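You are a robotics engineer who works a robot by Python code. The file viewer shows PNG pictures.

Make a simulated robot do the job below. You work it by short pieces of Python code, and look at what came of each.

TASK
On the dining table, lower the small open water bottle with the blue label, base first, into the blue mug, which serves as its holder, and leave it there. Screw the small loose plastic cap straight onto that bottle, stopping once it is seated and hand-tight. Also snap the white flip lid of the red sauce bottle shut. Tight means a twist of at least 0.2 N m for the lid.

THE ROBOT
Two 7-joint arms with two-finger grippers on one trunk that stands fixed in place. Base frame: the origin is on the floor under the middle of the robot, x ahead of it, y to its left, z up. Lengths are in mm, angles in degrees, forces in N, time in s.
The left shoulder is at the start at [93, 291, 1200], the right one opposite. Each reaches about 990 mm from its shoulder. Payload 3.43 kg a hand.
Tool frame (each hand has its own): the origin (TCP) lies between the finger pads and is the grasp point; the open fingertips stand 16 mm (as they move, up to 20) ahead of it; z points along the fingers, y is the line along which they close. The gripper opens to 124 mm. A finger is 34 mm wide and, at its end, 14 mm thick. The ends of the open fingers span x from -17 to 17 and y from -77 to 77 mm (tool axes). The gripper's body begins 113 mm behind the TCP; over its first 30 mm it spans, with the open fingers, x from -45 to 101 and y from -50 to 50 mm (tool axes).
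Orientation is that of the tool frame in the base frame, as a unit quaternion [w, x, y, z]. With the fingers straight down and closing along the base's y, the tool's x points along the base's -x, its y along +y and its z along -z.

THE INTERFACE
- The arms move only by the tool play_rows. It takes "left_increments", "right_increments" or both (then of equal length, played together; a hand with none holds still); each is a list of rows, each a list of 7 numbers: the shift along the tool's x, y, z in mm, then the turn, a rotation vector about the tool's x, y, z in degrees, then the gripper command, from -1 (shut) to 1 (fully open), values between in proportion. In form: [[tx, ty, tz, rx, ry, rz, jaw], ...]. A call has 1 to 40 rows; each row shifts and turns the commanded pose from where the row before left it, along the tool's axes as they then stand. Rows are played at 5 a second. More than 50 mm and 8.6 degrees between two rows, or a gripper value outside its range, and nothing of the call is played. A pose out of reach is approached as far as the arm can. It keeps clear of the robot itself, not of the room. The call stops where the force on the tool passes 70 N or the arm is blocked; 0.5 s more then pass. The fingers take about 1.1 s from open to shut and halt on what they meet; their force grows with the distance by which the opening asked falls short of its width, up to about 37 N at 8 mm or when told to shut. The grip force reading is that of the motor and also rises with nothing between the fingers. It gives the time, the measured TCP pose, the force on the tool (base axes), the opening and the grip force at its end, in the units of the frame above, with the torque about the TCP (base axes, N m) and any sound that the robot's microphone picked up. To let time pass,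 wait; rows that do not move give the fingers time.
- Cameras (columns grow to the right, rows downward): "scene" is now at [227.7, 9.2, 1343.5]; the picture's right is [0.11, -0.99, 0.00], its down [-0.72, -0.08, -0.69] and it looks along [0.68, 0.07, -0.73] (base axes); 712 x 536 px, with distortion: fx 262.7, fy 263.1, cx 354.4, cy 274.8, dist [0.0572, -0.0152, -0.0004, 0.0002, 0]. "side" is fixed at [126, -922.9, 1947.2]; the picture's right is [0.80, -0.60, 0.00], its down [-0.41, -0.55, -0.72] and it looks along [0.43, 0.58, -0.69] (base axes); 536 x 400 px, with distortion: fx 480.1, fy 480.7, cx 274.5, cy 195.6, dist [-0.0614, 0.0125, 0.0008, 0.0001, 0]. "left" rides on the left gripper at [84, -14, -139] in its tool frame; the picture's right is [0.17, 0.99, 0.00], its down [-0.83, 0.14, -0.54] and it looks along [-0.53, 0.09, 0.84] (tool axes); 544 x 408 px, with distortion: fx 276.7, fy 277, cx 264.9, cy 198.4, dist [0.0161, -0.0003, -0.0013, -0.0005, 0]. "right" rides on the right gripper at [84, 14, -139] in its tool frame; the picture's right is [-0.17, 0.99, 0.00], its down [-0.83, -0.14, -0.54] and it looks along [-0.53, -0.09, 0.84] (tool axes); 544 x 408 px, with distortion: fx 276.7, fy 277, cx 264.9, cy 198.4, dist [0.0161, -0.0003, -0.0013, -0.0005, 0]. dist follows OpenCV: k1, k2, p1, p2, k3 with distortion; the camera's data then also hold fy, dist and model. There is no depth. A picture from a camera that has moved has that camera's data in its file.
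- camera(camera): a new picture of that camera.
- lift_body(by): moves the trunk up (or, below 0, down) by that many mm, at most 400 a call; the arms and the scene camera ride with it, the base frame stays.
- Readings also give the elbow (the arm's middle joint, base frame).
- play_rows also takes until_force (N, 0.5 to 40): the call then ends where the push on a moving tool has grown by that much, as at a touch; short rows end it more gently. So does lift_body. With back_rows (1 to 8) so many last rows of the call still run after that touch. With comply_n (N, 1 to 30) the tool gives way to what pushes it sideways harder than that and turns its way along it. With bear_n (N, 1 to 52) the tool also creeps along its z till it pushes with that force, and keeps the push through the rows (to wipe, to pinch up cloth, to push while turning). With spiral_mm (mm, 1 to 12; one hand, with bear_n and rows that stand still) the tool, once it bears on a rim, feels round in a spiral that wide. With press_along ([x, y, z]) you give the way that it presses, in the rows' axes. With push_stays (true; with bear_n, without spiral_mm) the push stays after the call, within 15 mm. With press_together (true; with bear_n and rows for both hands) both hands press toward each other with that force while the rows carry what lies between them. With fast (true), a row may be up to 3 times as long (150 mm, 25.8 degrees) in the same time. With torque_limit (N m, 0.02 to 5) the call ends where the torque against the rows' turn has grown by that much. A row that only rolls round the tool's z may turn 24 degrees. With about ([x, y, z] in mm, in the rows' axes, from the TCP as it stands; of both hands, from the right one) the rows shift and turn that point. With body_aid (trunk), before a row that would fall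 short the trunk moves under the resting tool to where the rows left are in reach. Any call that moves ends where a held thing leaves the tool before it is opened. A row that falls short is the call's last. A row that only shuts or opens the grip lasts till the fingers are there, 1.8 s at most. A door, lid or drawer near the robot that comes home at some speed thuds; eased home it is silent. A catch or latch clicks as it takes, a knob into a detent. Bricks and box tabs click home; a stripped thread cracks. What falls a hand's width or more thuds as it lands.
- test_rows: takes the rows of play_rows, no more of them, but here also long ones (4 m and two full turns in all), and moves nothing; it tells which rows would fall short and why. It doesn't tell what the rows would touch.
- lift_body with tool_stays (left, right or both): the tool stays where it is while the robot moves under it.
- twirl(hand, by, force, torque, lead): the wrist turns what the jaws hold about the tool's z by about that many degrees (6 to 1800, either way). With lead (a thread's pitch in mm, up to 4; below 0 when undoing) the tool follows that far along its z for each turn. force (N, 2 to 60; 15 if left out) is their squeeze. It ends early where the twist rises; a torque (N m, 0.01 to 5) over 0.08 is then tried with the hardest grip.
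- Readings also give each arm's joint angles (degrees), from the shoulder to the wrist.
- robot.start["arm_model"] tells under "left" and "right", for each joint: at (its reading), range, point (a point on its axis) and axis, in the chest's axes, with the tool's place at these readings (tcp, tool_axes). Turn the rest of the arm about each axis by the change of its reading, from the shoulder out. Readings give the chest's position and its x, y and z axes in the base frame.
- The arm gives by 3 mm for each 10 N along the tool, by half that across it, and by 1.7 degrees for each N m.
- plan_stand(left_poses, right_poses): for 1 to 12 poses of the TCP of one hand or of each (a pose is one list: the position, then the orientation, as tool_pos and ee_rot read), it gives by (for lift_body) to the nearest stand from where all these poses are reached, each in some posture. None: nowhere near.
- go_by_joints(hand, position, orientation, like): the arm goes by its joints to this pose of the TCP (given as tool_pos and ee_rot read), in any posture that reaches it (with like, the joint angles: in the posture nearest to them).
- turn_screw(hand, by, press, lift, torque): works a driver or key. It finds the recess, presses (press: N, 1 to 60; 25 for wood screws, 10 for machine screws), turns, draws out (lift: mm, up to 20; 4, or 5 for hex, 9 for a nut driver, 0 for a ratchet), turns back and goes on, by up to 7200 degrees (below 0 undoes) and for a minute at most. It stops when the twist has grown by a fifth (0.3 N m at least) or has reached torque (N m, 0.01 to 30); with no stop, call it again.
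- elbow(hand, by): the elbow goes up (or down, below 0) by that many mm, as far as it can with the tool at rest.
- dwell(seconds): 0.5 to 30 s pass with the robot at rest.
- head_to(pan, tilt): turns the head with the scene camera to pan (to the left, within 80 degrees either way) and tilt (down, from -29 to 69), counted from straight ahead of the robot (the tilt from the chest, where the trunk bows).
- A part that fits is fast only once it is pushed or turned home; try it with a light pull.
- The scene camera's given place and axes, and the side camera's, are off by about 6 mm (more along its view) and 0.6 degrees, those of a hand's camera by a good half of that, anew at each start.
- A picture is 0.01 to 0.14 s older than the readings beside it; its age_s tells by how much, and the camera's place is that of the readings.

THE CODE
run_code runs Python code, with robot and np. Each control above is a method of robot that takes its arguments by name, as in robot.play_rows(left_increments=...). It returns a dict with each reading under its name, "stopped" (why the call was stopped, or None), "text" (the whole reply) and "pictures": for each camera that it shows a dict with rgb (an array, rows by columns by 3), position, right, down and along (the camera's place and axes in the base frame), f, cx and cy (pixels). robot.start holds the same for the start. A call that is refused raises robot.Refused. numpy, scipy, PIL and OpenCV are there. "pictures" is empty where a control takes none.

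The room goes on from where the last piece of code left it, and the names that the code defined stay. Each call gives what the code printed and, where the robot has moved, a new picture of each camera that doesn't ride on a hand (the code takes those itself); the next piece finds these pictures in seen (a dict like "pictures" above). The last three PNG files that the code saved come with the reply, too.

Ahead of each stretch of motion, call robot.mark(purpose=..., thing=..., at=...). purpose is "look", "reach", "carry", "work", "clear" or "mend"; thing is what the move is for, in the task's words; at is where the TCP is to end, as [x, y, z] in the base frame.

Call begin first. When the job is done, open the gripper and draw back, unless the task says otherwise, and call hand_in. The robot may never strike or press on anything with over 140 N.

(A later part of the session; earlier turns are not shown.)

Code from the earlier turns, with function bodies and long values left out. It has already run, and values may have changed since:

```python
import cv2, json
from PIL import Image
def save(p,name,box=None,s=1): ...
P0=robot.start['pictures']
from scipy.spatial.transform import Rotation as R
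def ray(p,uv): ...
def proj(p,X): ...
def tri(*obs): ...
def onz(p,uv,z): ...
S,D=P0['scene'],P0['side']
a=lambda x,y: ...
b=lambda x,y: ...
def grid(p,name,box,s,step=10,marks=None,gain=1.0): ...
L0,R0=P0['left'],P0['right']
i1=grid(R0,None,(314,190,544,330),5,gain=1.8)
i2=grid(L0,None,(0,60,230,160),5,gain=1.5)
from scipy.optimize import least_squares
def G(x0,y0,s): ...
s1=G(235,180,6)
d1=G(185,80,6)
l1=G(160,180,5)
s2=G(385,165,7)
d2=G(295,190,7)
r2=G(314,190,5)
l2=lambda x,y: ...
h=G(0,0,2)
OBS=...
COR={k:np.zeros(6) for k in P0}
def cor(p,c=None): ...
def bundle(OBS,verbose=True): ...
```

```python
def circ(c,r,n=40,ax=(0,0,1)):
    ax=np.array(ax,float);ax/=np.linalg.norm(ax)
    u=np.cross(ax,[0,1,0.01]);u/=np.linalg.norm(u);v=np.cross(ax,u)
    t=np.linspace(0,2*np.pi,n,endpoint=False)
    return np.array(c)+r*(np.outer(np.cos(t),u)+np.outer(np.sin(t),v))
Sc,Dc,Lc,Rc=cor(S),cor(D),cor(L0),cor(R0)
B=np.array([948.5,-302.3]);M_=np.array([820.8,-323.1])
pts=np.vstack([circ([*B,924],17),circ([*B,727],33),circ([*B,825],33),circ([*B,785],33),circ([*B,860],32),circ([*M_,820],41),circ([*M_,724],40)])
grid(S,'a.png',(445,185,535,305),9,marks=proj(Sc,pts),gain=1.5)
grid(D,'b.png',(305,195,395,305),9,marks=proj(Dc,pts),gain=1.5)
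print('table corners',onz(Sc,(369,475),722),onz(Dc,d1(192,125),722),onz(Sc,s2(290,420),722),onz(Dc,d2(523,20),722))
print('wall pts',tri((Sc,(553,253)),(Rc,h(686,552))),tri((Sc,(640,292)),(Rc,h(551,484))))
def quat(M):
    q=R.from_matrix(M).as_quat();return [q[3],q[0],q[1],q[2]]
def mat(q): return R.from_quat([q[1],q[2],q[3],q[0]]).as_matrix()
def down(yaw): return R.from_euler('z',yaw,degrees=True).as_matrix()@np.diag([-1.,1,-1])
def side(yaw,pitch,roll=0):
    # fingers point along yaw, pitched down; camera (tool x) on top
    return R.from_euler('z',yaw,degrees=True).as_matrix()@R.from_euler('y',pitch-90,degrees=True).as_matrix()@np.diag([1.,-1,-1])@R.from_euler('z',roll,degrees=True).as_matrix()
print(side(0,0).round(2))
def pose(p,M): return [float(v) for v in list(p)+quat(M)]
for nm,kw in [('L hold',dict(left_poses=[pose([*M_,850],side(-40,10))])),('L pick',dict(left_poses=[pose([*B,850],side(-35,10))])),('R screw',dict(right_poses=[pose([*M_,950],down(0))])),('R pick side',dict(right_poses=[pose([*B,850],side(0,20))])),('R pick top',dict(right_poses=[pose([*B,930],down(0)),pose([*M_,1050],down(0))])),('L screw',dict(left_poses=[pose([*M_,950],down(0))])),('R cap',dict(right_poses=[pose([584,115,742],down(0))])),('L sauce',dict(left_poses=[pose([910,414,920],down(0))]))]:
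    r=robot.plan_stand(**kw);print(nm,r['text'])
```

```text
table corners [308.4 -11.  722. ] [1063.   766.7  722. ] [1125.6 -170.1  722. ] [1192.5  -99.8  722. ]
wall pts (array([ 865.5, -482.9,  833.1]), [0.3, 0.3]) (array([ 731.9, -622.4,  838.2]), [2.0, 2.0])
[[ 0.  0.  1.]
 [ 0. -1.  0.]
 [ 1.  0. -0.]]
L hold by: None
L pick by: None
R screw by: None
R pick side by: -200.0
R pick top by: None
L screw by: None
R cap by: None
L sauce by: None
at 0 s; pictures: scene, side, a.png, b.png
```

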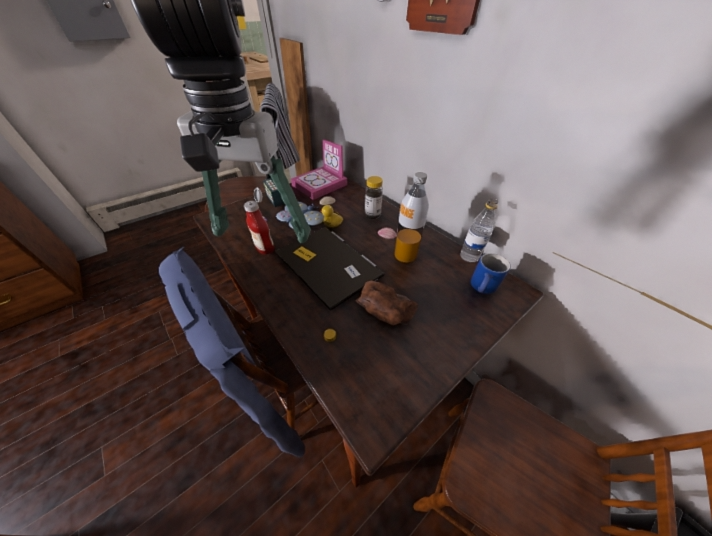

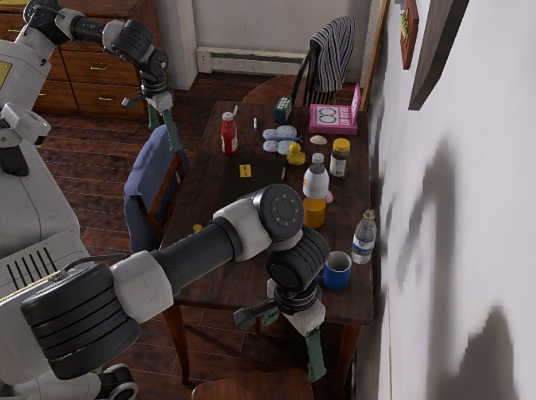

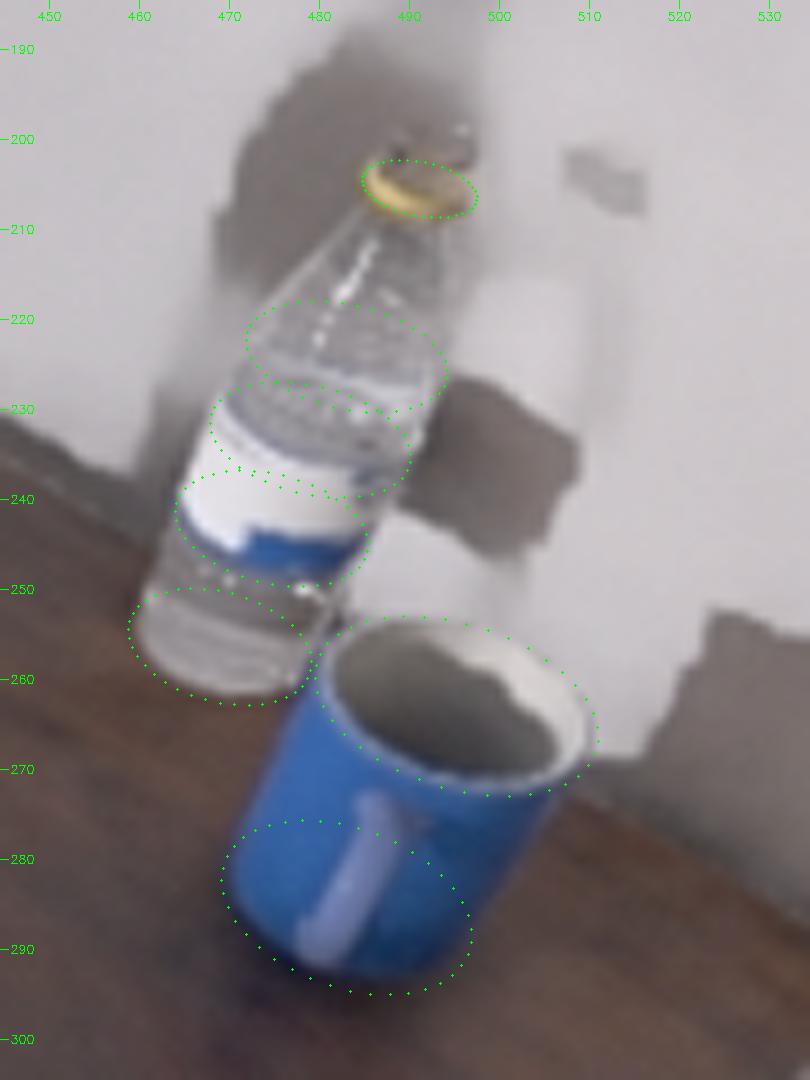

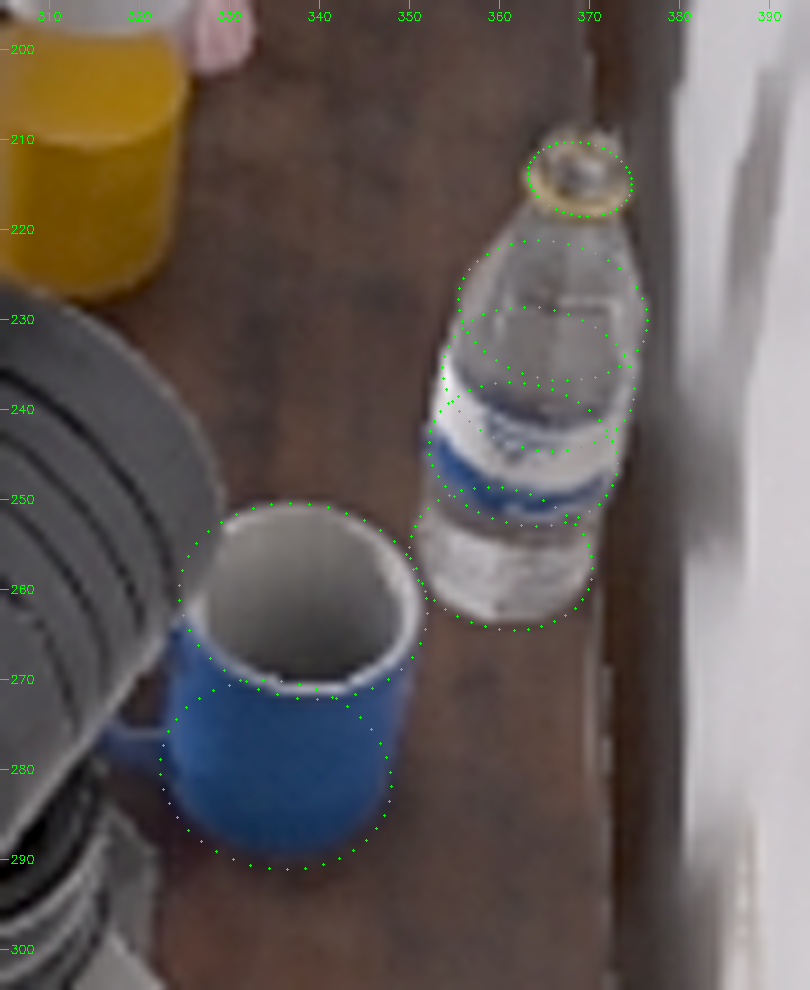

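```python
import time
AM=robot.start['arm_model']
def fk(hand,q,full=False):
    m=AM[hand];T=np.eye(4);pts=[]
    for i in range(7):
        p=np.array(m['point'][i]);ax=np.array(m['axis'][i]);ax=ax/np.linalg.norm(ax)
        pts.append(T[:3,:3]@p+T[:3,3])
        Rm=cv2.Rodrigues(ax*np.radians(q[i]-m['at'][i]))[0]
        A=np.eye(4);A[:3,:3]=Rm;A[:3,3]=p-Rm@p;T=T@A
    p=T[:3,:3]@np.array(m['tcp'])+T[:3,3];M=T[:3,:3]@np.array(m['tool_axes']).T
    return (p,M,np.array(pts)) if full else (p,M)
for e in [2,10,20,30,60,100]:
    q=list(AM['right']['at']);q[3]=e;p,M,pts=fk('right',q,True);print(e,np.linalg.norm(pts[5]-pts[1]).round(1),np.linalg.norm(p-pts[5]).round(1))
t=time.time()
def ps(hand,*poses): return robot.plan_stand(**{hand+'_poses':list(poses)})['text']
for yaw in range(-180,180,45):
    print(yaw,'Rscrew',ps('right',pose([*M_,950],down(yaw))),'Rcap',ps('right',pose([584,115,742],down(yaw))),'Lcap',ps('left',pose([584,115,742],down(yaw))))
print(time.time()-t)
```

```text
2 683.2 245.0
10 685.2 245.0
20 683.2 245.0
30 676.2 245.0
60 625.7 245.0
100 496.2 245.0
-180 Rscrew by: None Rcap by: None Lcap by: 0.0
-135 Rscrew by: None Rcap by: None Lcap by: 0.0
-90 Rscrew by: None Rcap by: None Lcap by: 0.0
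-45 Rscrew by: None Rcap by: None Lcap by: 0.0
0 Rscrew by: None Rcap by: None Lcap by: 0.0
45 Rscrew by: None Rcap by: None Lcap by: 0.0
90 Rscrew by: None Rcap by: None Lcap by: 0.0
135 Rscrew by: None Rcap by: None Lcap by: 0.0
4.078754186630249
at 0 s; pictures: scene, side
```

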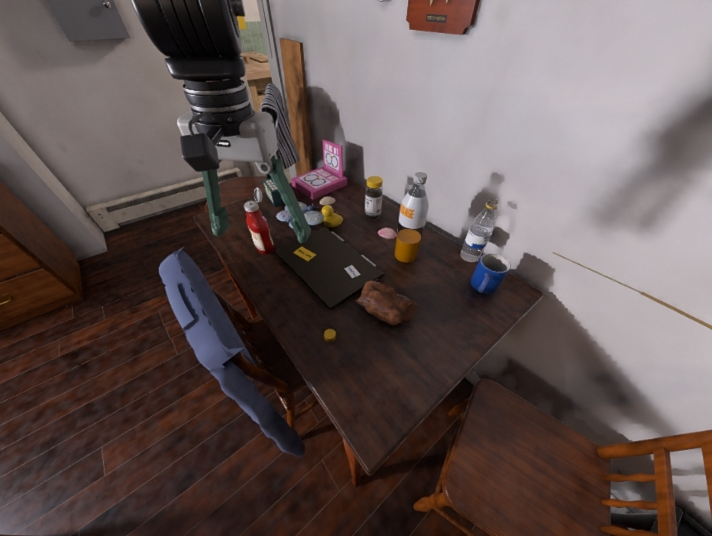

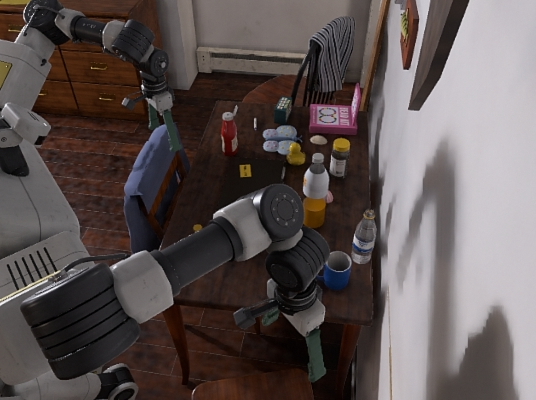

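```python
def maxreach(hand,f,lo,hi,n=7):
    best=None
    for i in range(n):
        m=(lo+hi)/2;r=robot.plan_stand(**{hand+'_poses':[f(m)]})['by']
        if r is None: hi=m
        else: lo=m;best=r
    return round(lo),best
t=time.time()
for z in [600,700,800,880,950,1050,1150]:
    print('top',z,maxreach('right',lambda x:pose([x,-300,z],down(0)),650,950))
for z in [780,860,950,1050]:
    print('side',z,maxreach('right',lambda x:pose([x,-300,z],side(0,0)),800,1200))
print(time.time()-t)
```

```text
top 600 (875, -300.0)
top 700 (875, -300.0)
top 800 (859, -300.0)
top 880 (793, -100.0)
top 950 (812, -100.0)
top 1050 (760, 100.0)
top 1150 (774, 100.0)
side 780 (1112, -300.0)
side 860 (1122, -300.0)
side 950 (1119, -300.0)
side 1050 (1103, -300.0)
13.998635053634644
at 0 s; pictures: scene, side
```

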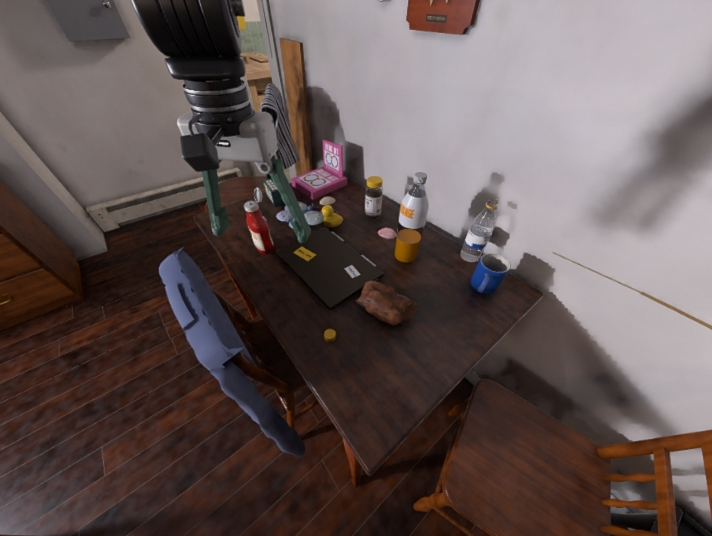

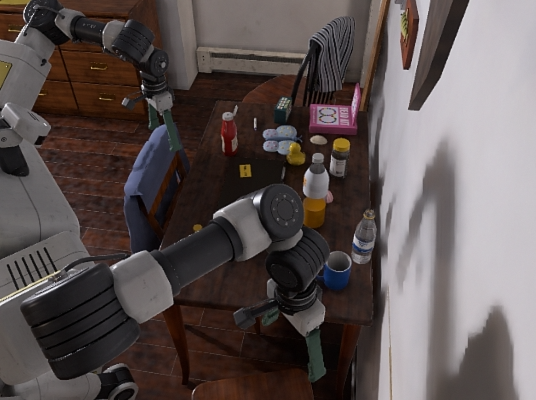

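```python
t=time.time()
for yaw in [-40,-55,-70]:
    for pit in [5,20]:
        print('L hold',yaw,pit,maxreach('left',lambda s:pose([M_[0]+s*.6,M_[1]-s*.8,858],side(yaw,pit)),-200,56,6))
for x in [500,560,620,680,740]:
    print('L top x',x,maxreach('left',lambda s:pose([x,-s,965],down(-45)),-60,324,6))
for x in [500,584]:
    print('R cap x',x,maxreach('right',lambda s:pose([x,s,742],down(45)),-60,196,6))
print(time.time()-t)
for n,uv in dict(a=s1(724,724),b=s1(810,605),c=s1(955,870),d=a(872,708),e=a(835,668)).items(): print(n,onz(Sc,uv,735),onz(Sc,uv,765))
print('chair',tri((Sc,(180,250)),(Lc,h(925,455))), onz(Sc,(300,450),800))
```

```text
L hold -40 5 (0, -200.0)
L hold -40 20 (-24, -100.0)
L hold -55 5 (16, -300.0)
L hold -55 20 (-8, -300.0)
L hold -70 5 (12, -300.0)
L hold -70 20 (-8, -300.0)
L top x 500 (96, 200.0)
L top x 560 (60, 0.0)
L top x 620 (48, 200.0)
L top x 680 (-48, 0.0)
L top x 740 (-60, None)
R cap x 500 (112, 100.0)
R cap x 584 (76, 100.0)
14.78434681892395
a [702.7  62.2 735. ] [679.2  59.5 765. ]
b [786.3  27.  735. ] [758.7  26.  765. ]
c [633.1 -51.  735. ] [613.1 -48.1 765. ]
d [ 702.1 -117.6  735. ] [ 678.7 -111.4  765. ]
e [735.8 -92.2 735. ] [710.7 -87.3 765. ]
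chair (array([679.5, 507.7, 902.2]), [6.3, 6.3]) [317.5 112.1 800. ]
at 0 s; pictures: scene, side
```

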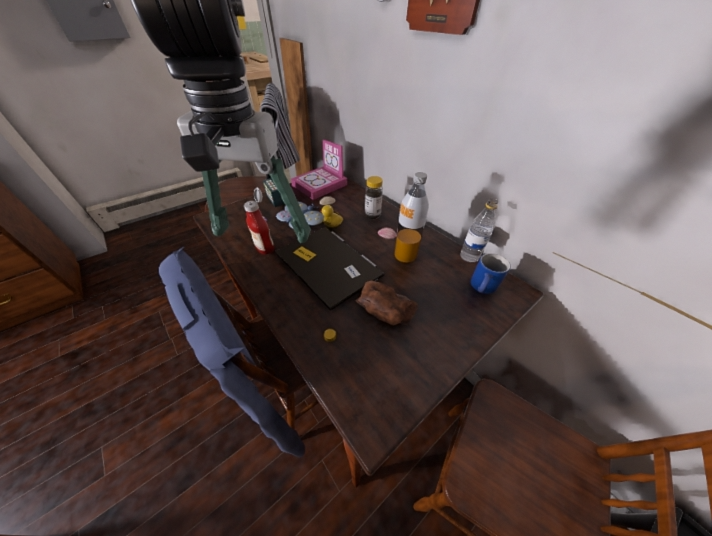

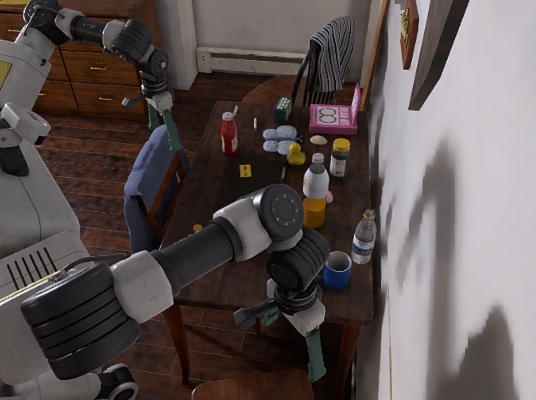

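```python
from scipy.spatial.transform import Slerp
ST=robot.start
def cur(hand,st=None):
    st=st or ST
    return np.array(st[hand+'_tool_pos'],float),mat(st[hand+'_ee_rot'])
def inc(p0,M0,p1,M1,j):
    return [float(v) for v in list(M0.T@(np.array(p1)-p0))+list(R.from_matrix(M0.T@M1).as_rotvec(degrees=True))+[j]]
def longrows(hand,wps):
    p,M=cur(hand);rows=[]
    for p1,M1 in wps:
        rows.append(inc(p,M,p1,M1,1));p,M=np.array(p1,float),M1
    return rows
r=robot.test_rows(left_increments=longrows('left',[([560,0,1000],down(0)),([560,-60,980],down(0)),([560,-100,980],down(0)),([560,-150,980],down(0))]));print(r)
r=robot.test_rows(left_increments=longrows('left',[([500,500,1100],down(0))]*5),right_increments=longrows('right',[([500,-400,1000],down(0)),([584,0,850],down(45)),([584,60,800],down(45)),([584,115,800],down(45)),([584,115,742],down(45))]));print(r['text'])
```

```text
{'stopped': None, 'text': "left hand would fall short: row 3, 4 (row 3: the arm would meet the robot's body; short by 40.0 mm and 0.0 degrees; no clear posture reaches the last pose from here; it does with the tool turned by [-15.0, 0.0, 0.0] degrees about the base axes; with body_aid the robot looks for a place from which the rows are in reach)", 'left hand would fall short': "row 3, 4 (row 3: the arm would meet the robot's body; short by 40.0 mm and 0.0 degrees; no clear posture reaches the last pose from here; it does with the tool turned by [-15.0, 0.0, 0.0] degrees about the base axes; with body_aid the robot looks for a place from which the rows are in reach)", 'pictures': {}}
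left hand would fall short: row 1, 2, 3, 4, 5 (row 1: joint 1, 5 at its end (1 is at the shoulder); short by 172.0 mm and 0.0 degrees; another posture of the arm reaches the last pose; with body_aid the robot looks for a place from which the rows are in reach)
right hand would fall short: row 2, 3, 4, 5 (row 2: joint 2, 5 at its end (1 is at the shoulder); short by 239.0 mm and 25.0 degrees; no clear posture reaches the last pose from here; it does with the tool turned by [15.0, 0.0, 0.0] degrees about the base axes; with body_aid the robot looks for a place from which the rows are in reach)
at 0 s; pictures: scene, side
```

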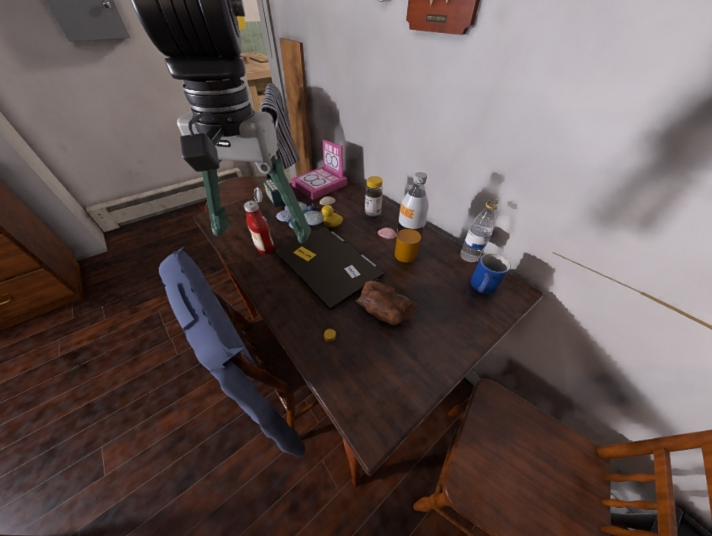

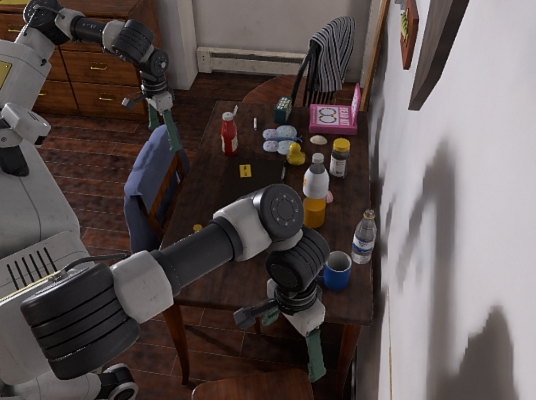

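```python
grid(S,'a.png',(140,230,340,480),4,gain=1.5)
grid(D,'b.png',(0,90,220,330),4,gain=1.5)
grid(L0,'c.png',(260,0,500,260),4,gain=1.5)
```

```text
at 0 s; pictures: a.png, b.png, c.png
```

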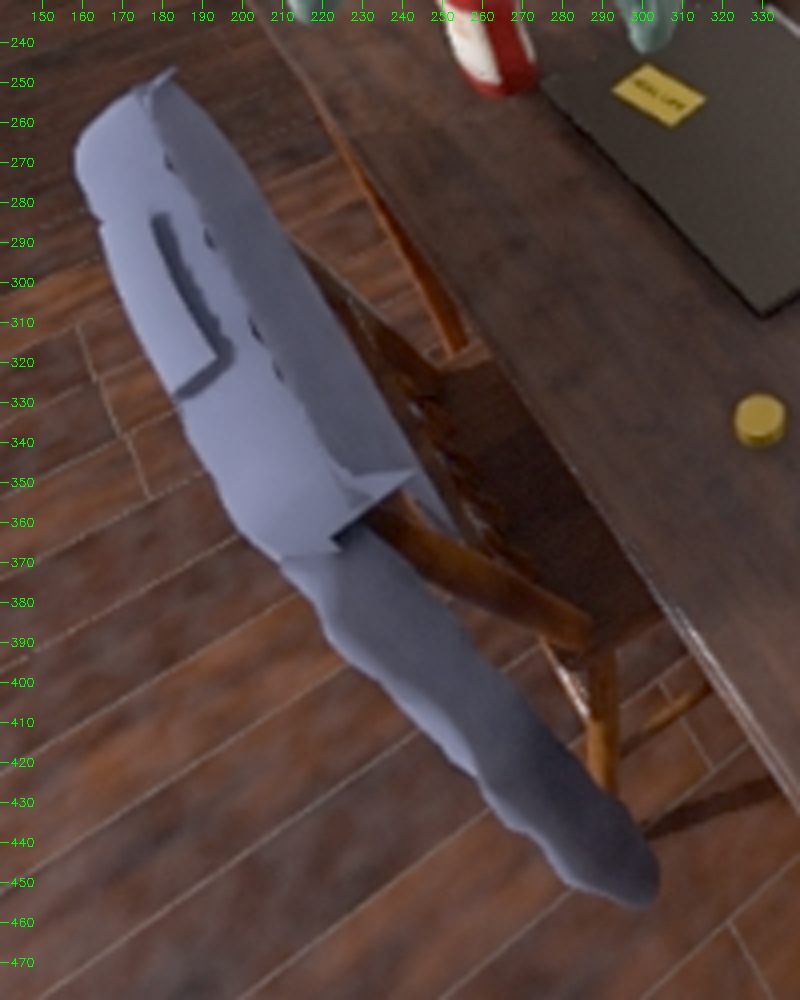

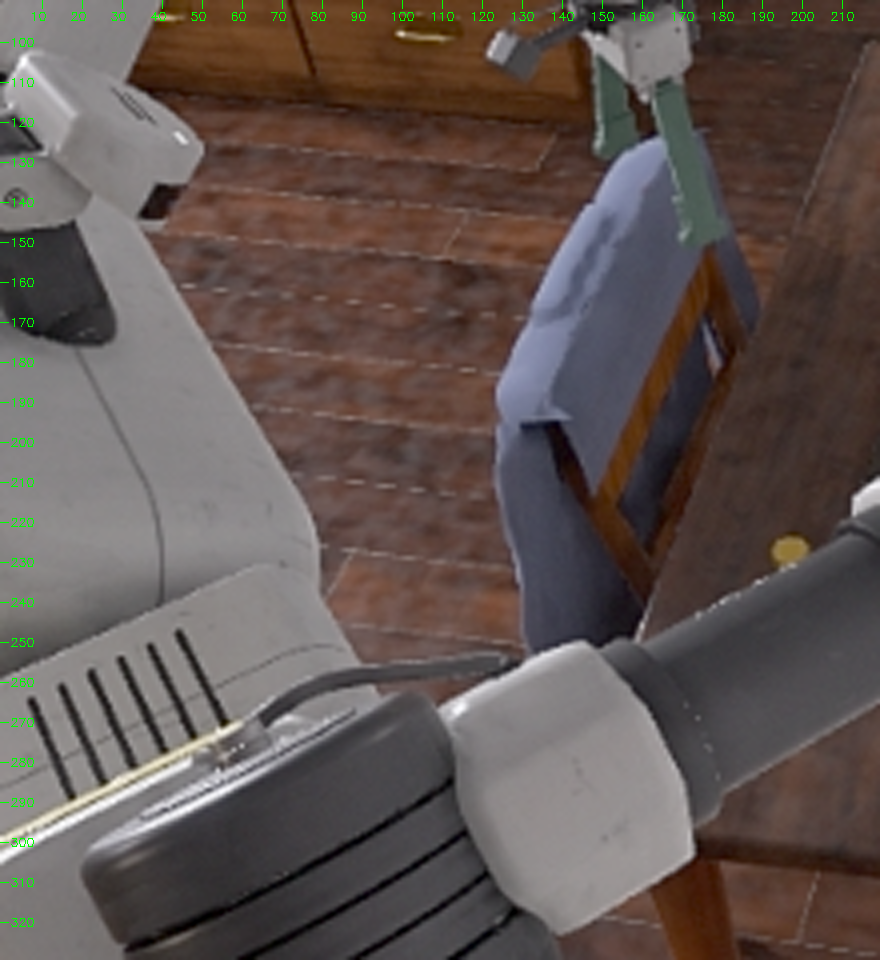

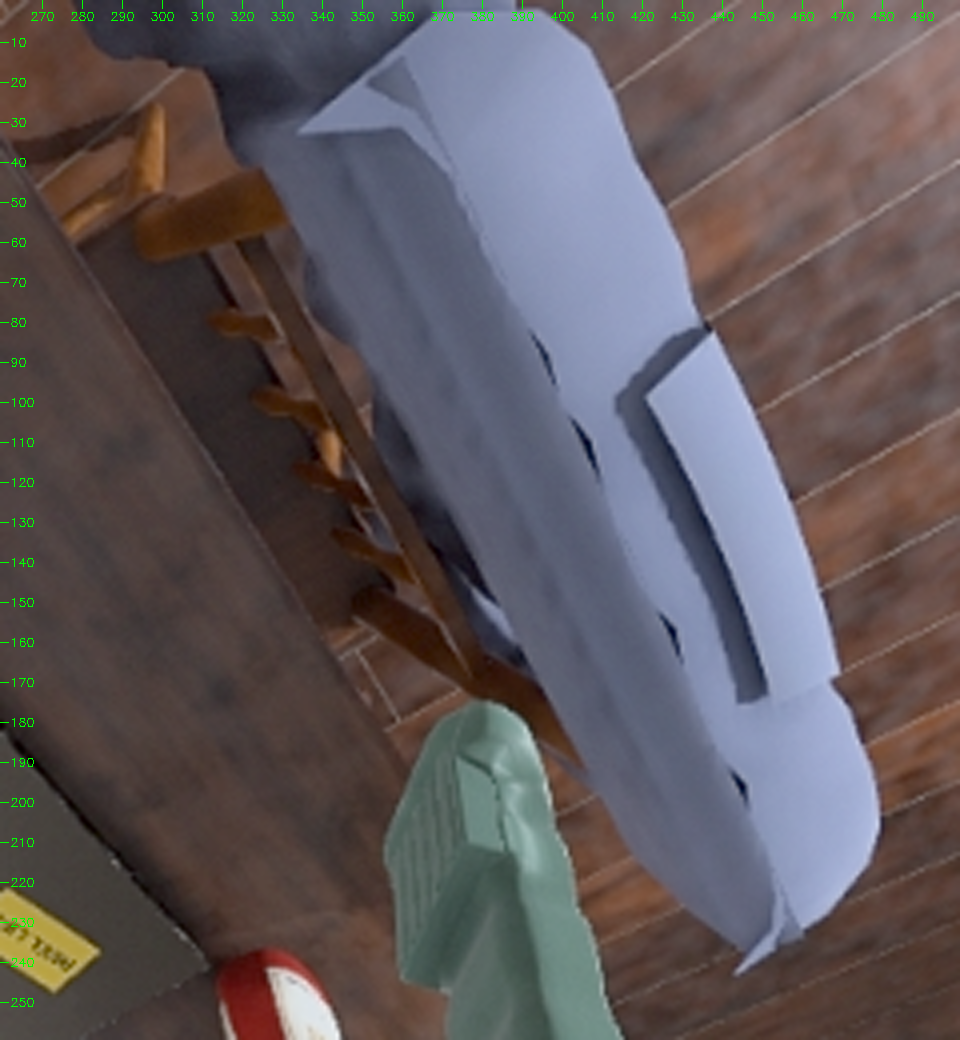

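```python
s3=G(140,230,4);d3=G(0,90,4);l3=G(260,0,4)
OBS['j1']=[(S,s3(417,470)),(D,d3(573,419)),(L0,l3(297,133))]
OBS['j2']=[(S,s3(179,67)),(D,d3(709,130)),(L0,l3(734,976))]
OBS['j3']=[(S,s3(215,357)),(L0,l3(647,398))]
OBS['j4']=[(S,s3(173,395)),(L0,l3(713,331))]
PT=bundle(OBS,False)
for k in ['j1','j2','j3','j4','cap','ring','mug','nozzle','lidtip','tcorner']: print(k,PT[k].round(1))
Sc,Dc,Lc,Rc=cor(S),cor(D),cor(L0),cor(R0)
print(onz(Sc,s3(280,560),880),onz(Sc,s3(340,548),880))
def chest_est(by):
    x=np.interp(by,[-353,-300,-200,-100,0],[205,194,168,136,94]);pit=np.interp(by,[-353,0],[60,33.2])
    C=R.from_euler('y',pit,degrees=True).as_matrix()
    return np.array([x,0.8,1201+by])-C@[20,0,0],C
def chest_now(st=None):
    st=st or ST
    return np.array(st['chest position']),np.array(st['chest axes']).T
def fkJ(hand,q):
    m=AM[hand];Rr=np.eye(3);t=np.zeros(3);pts=[];axs=[]
    for i in range(7):
        p=np.array(m['point'][i]);ax=np.array(m['axis'][i]);ax=ax/np.linalg.norm(ax)
        pts.append(Rr@p+t);axs.append(Rr@ax)
        Rm=cv2.Rodrigues(ax*np.radians(q[i]-m['at'][i]))[0]
        t=Rr@(p-Rm@p)+t;Rr=Rr@Rm
    p=Rr@np.array(m['tcp'])+t;M=Rr@np.array(m['tool_axes']).T
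    pts=np.array(pts);axs=np.array(axs)
    J=np.vstack([np.cross(axs,p-pts).T,axs.T*300])*np.pi/180
    return p,M,pts,J
def ik(hand,p,M,ch,q0,w=0.0):
    c,C=ch;pc=C.T@(np.array(p)-c);Mc=C.T@M
    rg=np.array(AM[hand]['range']);lo,hi=rg[:,0]+1,rg[:,1]-1
    q0=np.clip(q0,lo+.01,hi-.01)
    def f(q):
        pp,MM,_,_=fkJ(hand,q);return np.concatenate([pp-pc,300*cv2.Rodrigues(MM@Mc.T)[0][:,0],w*(q-q0)])
    def jac(q): return np.vstack([fkJ(hand,q)[3],w*np.eye(7)])
    s=least_squares(f,q0,jac,bounds=(lo,hi),max_nfev=60)
    pts=fkJ(hand,s.x)[2]@C.T+c
    return s.x,float(np.linalg.norm(s.fun[:6])),pts
rng=np.random.default_rng(0)
def allik(hand,p,M,ch,n=25,show=True):
    rg=np.array(AM[hand]['range']);out=[];best=1e9
    for i in range(n):
        q,e,pts=ik(hand,p,M,ch,rng.uniform(rg[:,0],rg[:,1]));best=min(best,e)
        if e<1: out.append((q,pts))
    out.sort(key=lambda o:-o[1][3][2])
    if show:
        print('best err',round(best,1))
        for q,pts in out[::max(1,len(out)//6)]: print('  ',q.round(0),'elbow',pts[3].round(0),'wrist',pts[5].round(0))
    return out
np.set_printoptions(suppress=True,linewidth=160)
print('L top ok');allik('left',[560,-60,980],down(0),chest_now())
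print('L top bad');allik('left',[560,-100,980],down(0),chest_now())
for by in (-150,-200,-250):
  for yaw,pit in [(-50,5),(-50,12)]:
    print('L hold',by,yaw,pit);allik('left',[821,-323,858],side(yaw,pit),chest_est(by))
```

```text
scene [ 2.72  0.67  1.46  0.3  -0.51 -0.62] [2.38 2.31 2.9  0.18 0.19 0.17]
side [-0.72 -1.88  2.13 -0.27  0.22 -0.4 ] [3.64 3.43 5.1  0.14 0.15 0.19]
left [ 0.52  0.86 -1.68 -0.02  0.02 -0.13] [1.86 1.78 2.86 0.17 0.18 0.16]
right [-0.47 -0.86  1.73  0.21 -0.09  0.43] [1.9  1.91 3.07 0.21 0.19 0.21]
j1 [473.6 268.6 835.2]
j2 [770.6 579.  827.7]
j3 [528.4 410.2 834.1]
j4 [505.5 424.5 828.5]
cap [583.9 115.3 737.3]
ring [ 949.2 -302.   923.4]
mug [ 821.5 -322.8  818.8]
nozzle [910.  414.3 900.4]
lidtip [939.3 393.6 940.9]
tcorner [ 814.9 -493.4  717.8]
[403.5 287.6 880. ] [411.5 264.  880. ]
L top ok
best err 0.0
   [ 160.  -14. -126.   82.  -48.   41. -170.] elbow [ 401.  175. 1404.] wrist [ 560.  -60. 1225.]
   [ 159.  -14. -126.   82.  -49.   41. -171.] elbow [ 402.  175. 1403.] wrist [ 560.  -60. 1225.]
   [ 159.  -14. -126.   82.  -49.   40. -171.] elbow [ 402.  176. 1402.] wrist [ 560.  -60. 1225.]
L top bad
best err 0.0
   [ 143.  -16. -102.   64.  -83.   24.  170.] elbow [ 436.  155. 1316.] wrist [ 560. -100. 1225.]
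   [ 143.  -16. -102.   64.  -83.   24.  170.] elbow [ 436.  155. 1316.] wrist [ 560. -100. 1225.]
   [ 143.  -16. -102.   64.  -83.   24.  170.] elbow [ 436.  155. 1316.] wrist [ 560. -100. 1225.]
   [ 143.  -16. -102.   64.  -83.   24.  170.] elbow [ 436.  155. 1316.] wrist [ 560. -100. 1225.]
   [ 143.  -16. -102.   64.  -83.   24.  170.] elbow [ 436.  155. 1316.] wrist [ 560. -100. 1225.]
   [ 143.  -16. -102.   64.  -83.   24.  170.] elbow [ 436.  155. 1316.] wrist [ 560. -100. 1225.]
L hold -150 -50 5
best err 0.0
   [ 136.  -20. -134.   53.   17.  -25.  -58.] elbow [ 506.  138. 1038.] wrist [ 664. -136.  879.]
   [ 132.  -17. -125.   53.   16.  -23.  -69.] elbow [ 510.  152. 1017.] wrist [ 664. -136.  879.]
   [ 129.  -16. -118.   53.   15.  -21.  -76.] elbow [ 511.  160. 1000.] wrist [ 664. -136.  879.]
   [ 116.  -13.  -93.   54.    9.  -16. -104.] elbow [501. 176. 934.] wrist [ 664. -136.  879.]
   [ 115.  -13.  -91.   54.    8.  -16. -106.] elbow [499. 176. 929.] wrist [ 664. -136.  879.]
   [ 113.  -13.  -87.   54.    7.  -15. -111.] elbow [496. 175. 919.] wrist [ 664. -136.  879.]
L hold -150 -50 12
best err 0.0
   [ 141.  -21. -134.   55.    8.  -21.  -50.] elbow [ 503.  132. 1071.] wrist [ 667. -139.  909.]
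   [121. -13. -93.  55.  -2. -19. -98.] elbow [510. 176. 962.] wrist [ 667. -139.  909.]
   [ 119.  -13.  -90.   55.   -2.  -19. -101.] elbow [508. 176. 954.] wrist [ 667. -139.  909.]
   [ 119.  -13.  -89.   55.   -3.  -19. -102.] elbow [507. 176. 952.] wrist [ 667. -139.  909.]
   [ 118.  -13.  -86.   55.   -3.  -19. -105.] elbow [505. 176. 945.] wrist [ 667. -139.  909.]
   [ 116.  -13.  -84.   55.   -4.  -19. -107.] elbow [503. 176. 940.] wrist [ 667. -139.  909.]
   [ 100.  -19.  -52.   54.  -10.  -23. -144.] elbow [458. 145. 866.] wrist [ 667. -139.  909.]
L hold -200 -50 5
best err 0.0
   [ 122.  -10.  -87.   62.    4.  -22. -106.] elbow [527. 192. 899.] wrist [ 664. -136.  879.]
   [ 121.  -10.  -85.   62.    3.  -22. -109.] elbow [524. 192. 891.] wrist [ 664. -136.  879.]
   [ 117.  -11.  -78.   62.    1.  -22. -116.] elbow [516. 188. 870.] wrist [ 664. -136.  879.]
   [ 116.  -11.  -77.   62.    1.  -22. -118.] elbow [514. 187. 865.] wrist [ 664. -136.  879.]
   [ 105.  -15.  -59.   62.   -4.  -22. -139.] elbow [483. 164. 817.] wrist [ 664. -136.  879.]
L hold -200 -50 12
best err 0.0
   [ 153.  -20. -132.   63.    5.  -23.  -46.] elbow [ 516.  140. 1071.] wrist [ 667. -139.  909.]
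   [130. -11. -92.  62.  -6. -24. -93.] elbow [536. 190. 945.] wrist [ 667. -139.  909.]
   [129. -10. -91.  62.  -6. -24. -94.] elbow [536. 190. 942.] wrist [ 667. -139.  909.]
   [128. -10. -88.  62.  -7. -24. -97.] elbow [534. 190. 933.] wrist [ 667. -139.  909.]
   [128. -10. -88.  62.  -7. -24. -97.] elbow [534. 190. 932.] wrist [ 667. -139.  909.]
   [127. -10. -87.  62.  -7. -24. -98.] elbow [534. 190. 929.] wrist [ 667. -139.  909.]
   [127. -11. -86.  62.  -7. -24. -99.] elbow [533. 190. 927.] wrist [ 667. -139.  909.]
   [ 113.  -14.  -64.   62.  -12.  -28. -125.] elbow [506. 173. 857.] wrist [ 667. -139.  909.]
   [ 101.  -22.  -42.   62.  -14.  -32. -153.] elbow [459. 129. 806.] wrist [ 667. -139.  909.]
L hold -250 -50 5
best err 0.0
   [ 148.  -11. -111.   68.    6.  -28.  -72.] elbow [552. 188. 976.] wrist [ 664. -136.  879.]
   [134.  -9. -90.  68.   1. -27. -97.] elbow [553. 202. 895.] wrist [ 664. -136.  879.]
   [133.  -9. -90.  68.   0. -27. -97.] elbow [552. 202. 894.] wrist [ 664. -136.  879.]
   [ 127.   -9.  -79.   68.   -2.  -27. -109.] elbow [543. 199. 856.] wrist [ 664. -136.  879.]
   [ 124.  -10.  -75.   68.   -3.  -27. -114.] elbow [538. 195. 841.] wrist [ 664. -136.  879.]
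   [ 115.  -13.  -62.   68.   -6.  -28. -130.] elbow [516. 177. 797.] wrist [ 664. -136.  879.]
   [ 114.  -14.  -59.   68.   -7.  -28. -133.] elbow [511. 173. 789.] wrist [ 664. -136.  879.]
L hold -250 -50 12
best err 0.0
   [138.  -9. -88.  67. -12. -27. -89.] elbow [554. 197. 924.] wrist [ 667. -139.  909.]
   [134. -10. -82.  67. -13. -28. -96.] elbow [552. 196. 902.] wrist [ 667. -139.  909.]
   [133. -10. -81.  67. -13. -28. -98.] elbow [551. 196. 896.] wrist [ 667. -139.  909.]
   [ 121.  -13.  -63.   67.  -16.  -32. -120.] elbow [530. 178. 831.] wrist [ 667. -139.  909.]
at 0 s; pictures: none, as the robot has not moved
```

```python
w1=tri((Sc,(553,253)),(Rc,h(686,552)))[0];w2=tri((Sc,(640,292)),(Rc,h(551,484)))[0]
wd=(w1-w2)[:2];wd/=np.linalg.norm(wd);wn=np.array([-wd[1],wd[0]])
wall=lambda p:(np.array(p)[...,:2]-w1[:2])@wn
B=PT['ring'][:2];M_=PT['mug'][:2]
print(w1,w2,wn,wall(B),wall(M_),wall(PT['tcorner']),wall(onz(Dc,d2(523,20),719)))
Rp=[pose([*B,846],side(-25,20)),pose([*B,965],side(-25,20)),pose([*M_,965],side(-25,20)),pose([*M_,853],side(-25,20))]
print('bottle',ps('right',*Rp))
for pit in (55,60,65,70,75):
    print(pit,'cap',ps('right',*Rp,pose([584,115,740],side(45,pit))),'screw',ps('right',*Rp,*[pose([*M_,950],side(y,pit)) for y in (45,0,-45)],pose([*M_,980],side(45,pit))),'wide',ps('right',*Rp,*[pose([*M_,950],side(y,pit)) for y in (50,0,-70)]))
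for yaw,pit in [(-45,5),(-50,5),(-55,5),(-50,10),(-60,5),(-55,0)]:
    print(yaw,pit,robot.plan_stand(left_poses=[pose([*M_,853],side(yaw,pit))])['text'])
ch=chest_est(-230)
for nm,p,M in [('grasp',[*B,846],side(-25,20)),('mug',[*M_,853],side(-25,20)),('cap',[584,115,740],side(45,65)),('s45',[*M_,950],side(45,65)),('s-45',[*M_,950],side(-45,65))]:
    print(nm);allik('right',p,M,ch)
print('pre');allik('right',[720,-210,1160],side(-25,20),chest_now())
```

```text
[ 866.8 -482.6  831.7] [ 733.5 -622.5  836.3] [-0.72397792  0.68982314] 64.9274601226915 143.06828081082907 30.106413924238325 27.47923158094648
bottle by: -300.0
55 cap by: -300.0 screw by: -200.0 wide by: None
60 cap by: -300.0 screw by: -200.0 wide by: None
65 cap by: -300.0 screw by: -200.0 wide by: None
70 cap by: -300.0 screw by: -200.0 wide by: None
75 cap by: -300.0 screw by: -200.0 wide by: None
-45 5 by: -200.0
-50 5 by: -300.0
-55 5 by: -300.0
-50 10 by: -200.0
-60 5 by: -300.0
-55 0 by: -300.0
grasp
best err 0.0
   [141.  27. -85.  81. -67. -68. -30.] elbow [ 532. -438.  976.] wrist [ 741. -205.  930.]
   [121.  29. -59.  87. -35. -82. -78.] elbow [ 510. -455.  869.] wrist [ 741. -205.  930.]
   [ 115.   28.  -58.   89.    4.  -83. -115.] elbow [ 500. -449.  833.] wrist [ 741. -205.  930.]
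   [ 111.   22.  -57.   86.   44.  -80. -155.] elbow [ 503. -411.  805.] wrist [ 741. -205.  930.]
   [100. -22.   3.  83.  58. -38. 130.] elbow [ 468. -150.  761.] wrist [ 741. -205.  930.]
   [ 99. -19.  -1.  83.  60. -40. 133.] elbow [ 470. -165.  755.] wrist [ 741. -205.  930.]
   [ 99. -19.  -1.  83.  60. -41. 134.] elbow [ 471. -167.  755.] wrist [ 741. -205.  930.]
   [102.   3. -31.  81.  68. -62. 158.] elbow [ 495. -292.  753.] wrist [ 741. -205.  930.]
   [ 99. -17.  -3.  83.  61. -42. 135.] elbow [ 472. -173.  753.] wrist [ 741. -205.  930.]
   [ 99. -15.  -6.  83.  62. -44. 137.] elbow [ 474. -185.  750.] wrist [ 741. -205.  930.]
   [101.  -2. -25.  81.  68. -57. 152.] elbow [ 489. -264.  747.] wrist [ 741. -205.  930.]
mug
best err 0.0
   [ -48.  139.   83.  114.   61. -102. -141.] elbow [ 482. -520.  921.] wrist [ 613. -225.  937.]
   [ 127.   42.  -89.  115.   51. -100. -136.] elbow [ 473. -525.  899.] wrist [ 613. -225.  937.]
   [ 113.   42.  -66.  117.   19.  -98. -121.] elbow [ 453. -526.  841.] wrist [ 613. -225.  937.]
   [ 110.   41.  -61.  117.   11.  -98. -117.] elbow [ 450. -522.  828.] wrist [ 613. -225.  937.]
   [ 108.   40.  -56.  117.    4.  -98. -113.] elbow [ 447. -518.  817.] wrist [ 613. -225.  937.]
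   [ 103.   37.  -45.  117.  -14.  -98. -104.] elbow [ 444. -502.  792.] wrist [ 613. -225.  937.]
   [ 99.  31. -34. 116. -35. -99. -94.] elbow [ 446. -474.  765.] wrist [ 613. -225.  937.]
   [  97.   27.  -27.  115.  -49. -100.  -87.] elbow [ 449. -451.  750.] wrist [ 613. -225.  937.]
   [ 90. -22.  -5. 112.  79. -44. 105.] elbow [ 425. -144.  715.] wrist [ 613. -225.  937.]
   [ 90. -19.  -8. 112.  83. -46. 107.] elbow [ 431. -163.  710.] wrist [ 613. -225.  937.]
   [ 90. -19.  -8. 112.  83. -46. 107.] elbow [ 431. -164.  710.] wrist [ 613. -225.  937.]
cap
best err 0.0
   [ 169.   -4. -107.  109.  -54.   -3.  -21.] elbow [ 518. -235. 1142.] wrist [511.  42. 962.]
   [159.  -2. -97. 107. -67.  -8. -25.] elbow [ 542. -248. 1086.] wrist [511.  42. 962.]
   [153.  -1. -90. 106. -75. -11. -27.] elbow [ 551. -250. 1052.] wrist [511.  42. 962.]
   [147.  -2. -84. 105. -82. -15. -29.] elbow [ 557. -248. 1015.] wrist [511.  42. 962.]
   [146.  -2. -83. 105. -83. -15. -29.] elbow [ 557. -248. 1013.] wrist [511.  42. 962.]
s45
best err 0.2
   [  -7.  146.   77.   61.  -83.   28. -103.] elbow [ 464. -479. 1145.] wrist [ 748. -396. 1172.]
   [  -7.  146.   77.   61.  -83.   28. -103.] elbow [ 464. -479. 1145.] wrist [ 748. -396. 1172.]
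   [  -7.  146.   77.   61.  -83.   28. -103.] elbow [ 464. -479. 1145.] wrist [ 748. -396. 1172.]
   [  -7.  146.   77.   61.  -83.   28. -103.] elbow [ 464. -479. 1145.] wrist [ 748. -396. 1172.]
   [  -7.  146.   77.   61.  -83.   28. -103.] elbow [ 464. -479. 1145.] wrist [ 748. -396. 1172.]
s-45
best err 38.1
pre
best err 0.0
   [ 168.    2. -130.  109.  -83.  -26.   38.] elbow [ 383. -277. 1456.] wrist [ 511. -113. 1244.]
   [ 105.   26.  -64.  114.    9. -114. -117.] elbow [ 439. -430. 1100.] wrist [ 511. -113. 1244.]
   [ 101.   24.  -58.  114.    1. -114. -113.] elbow [ 437. -421. 1082.] wrist [ 511. -113. 1244.]
   [  98.   22.  -52.  114.   -9. -114. -109.] elbow [ 434. -409. 1062.] wrist [ 511. -113. 1244.]
at 0 s; pictures: scene, side
```

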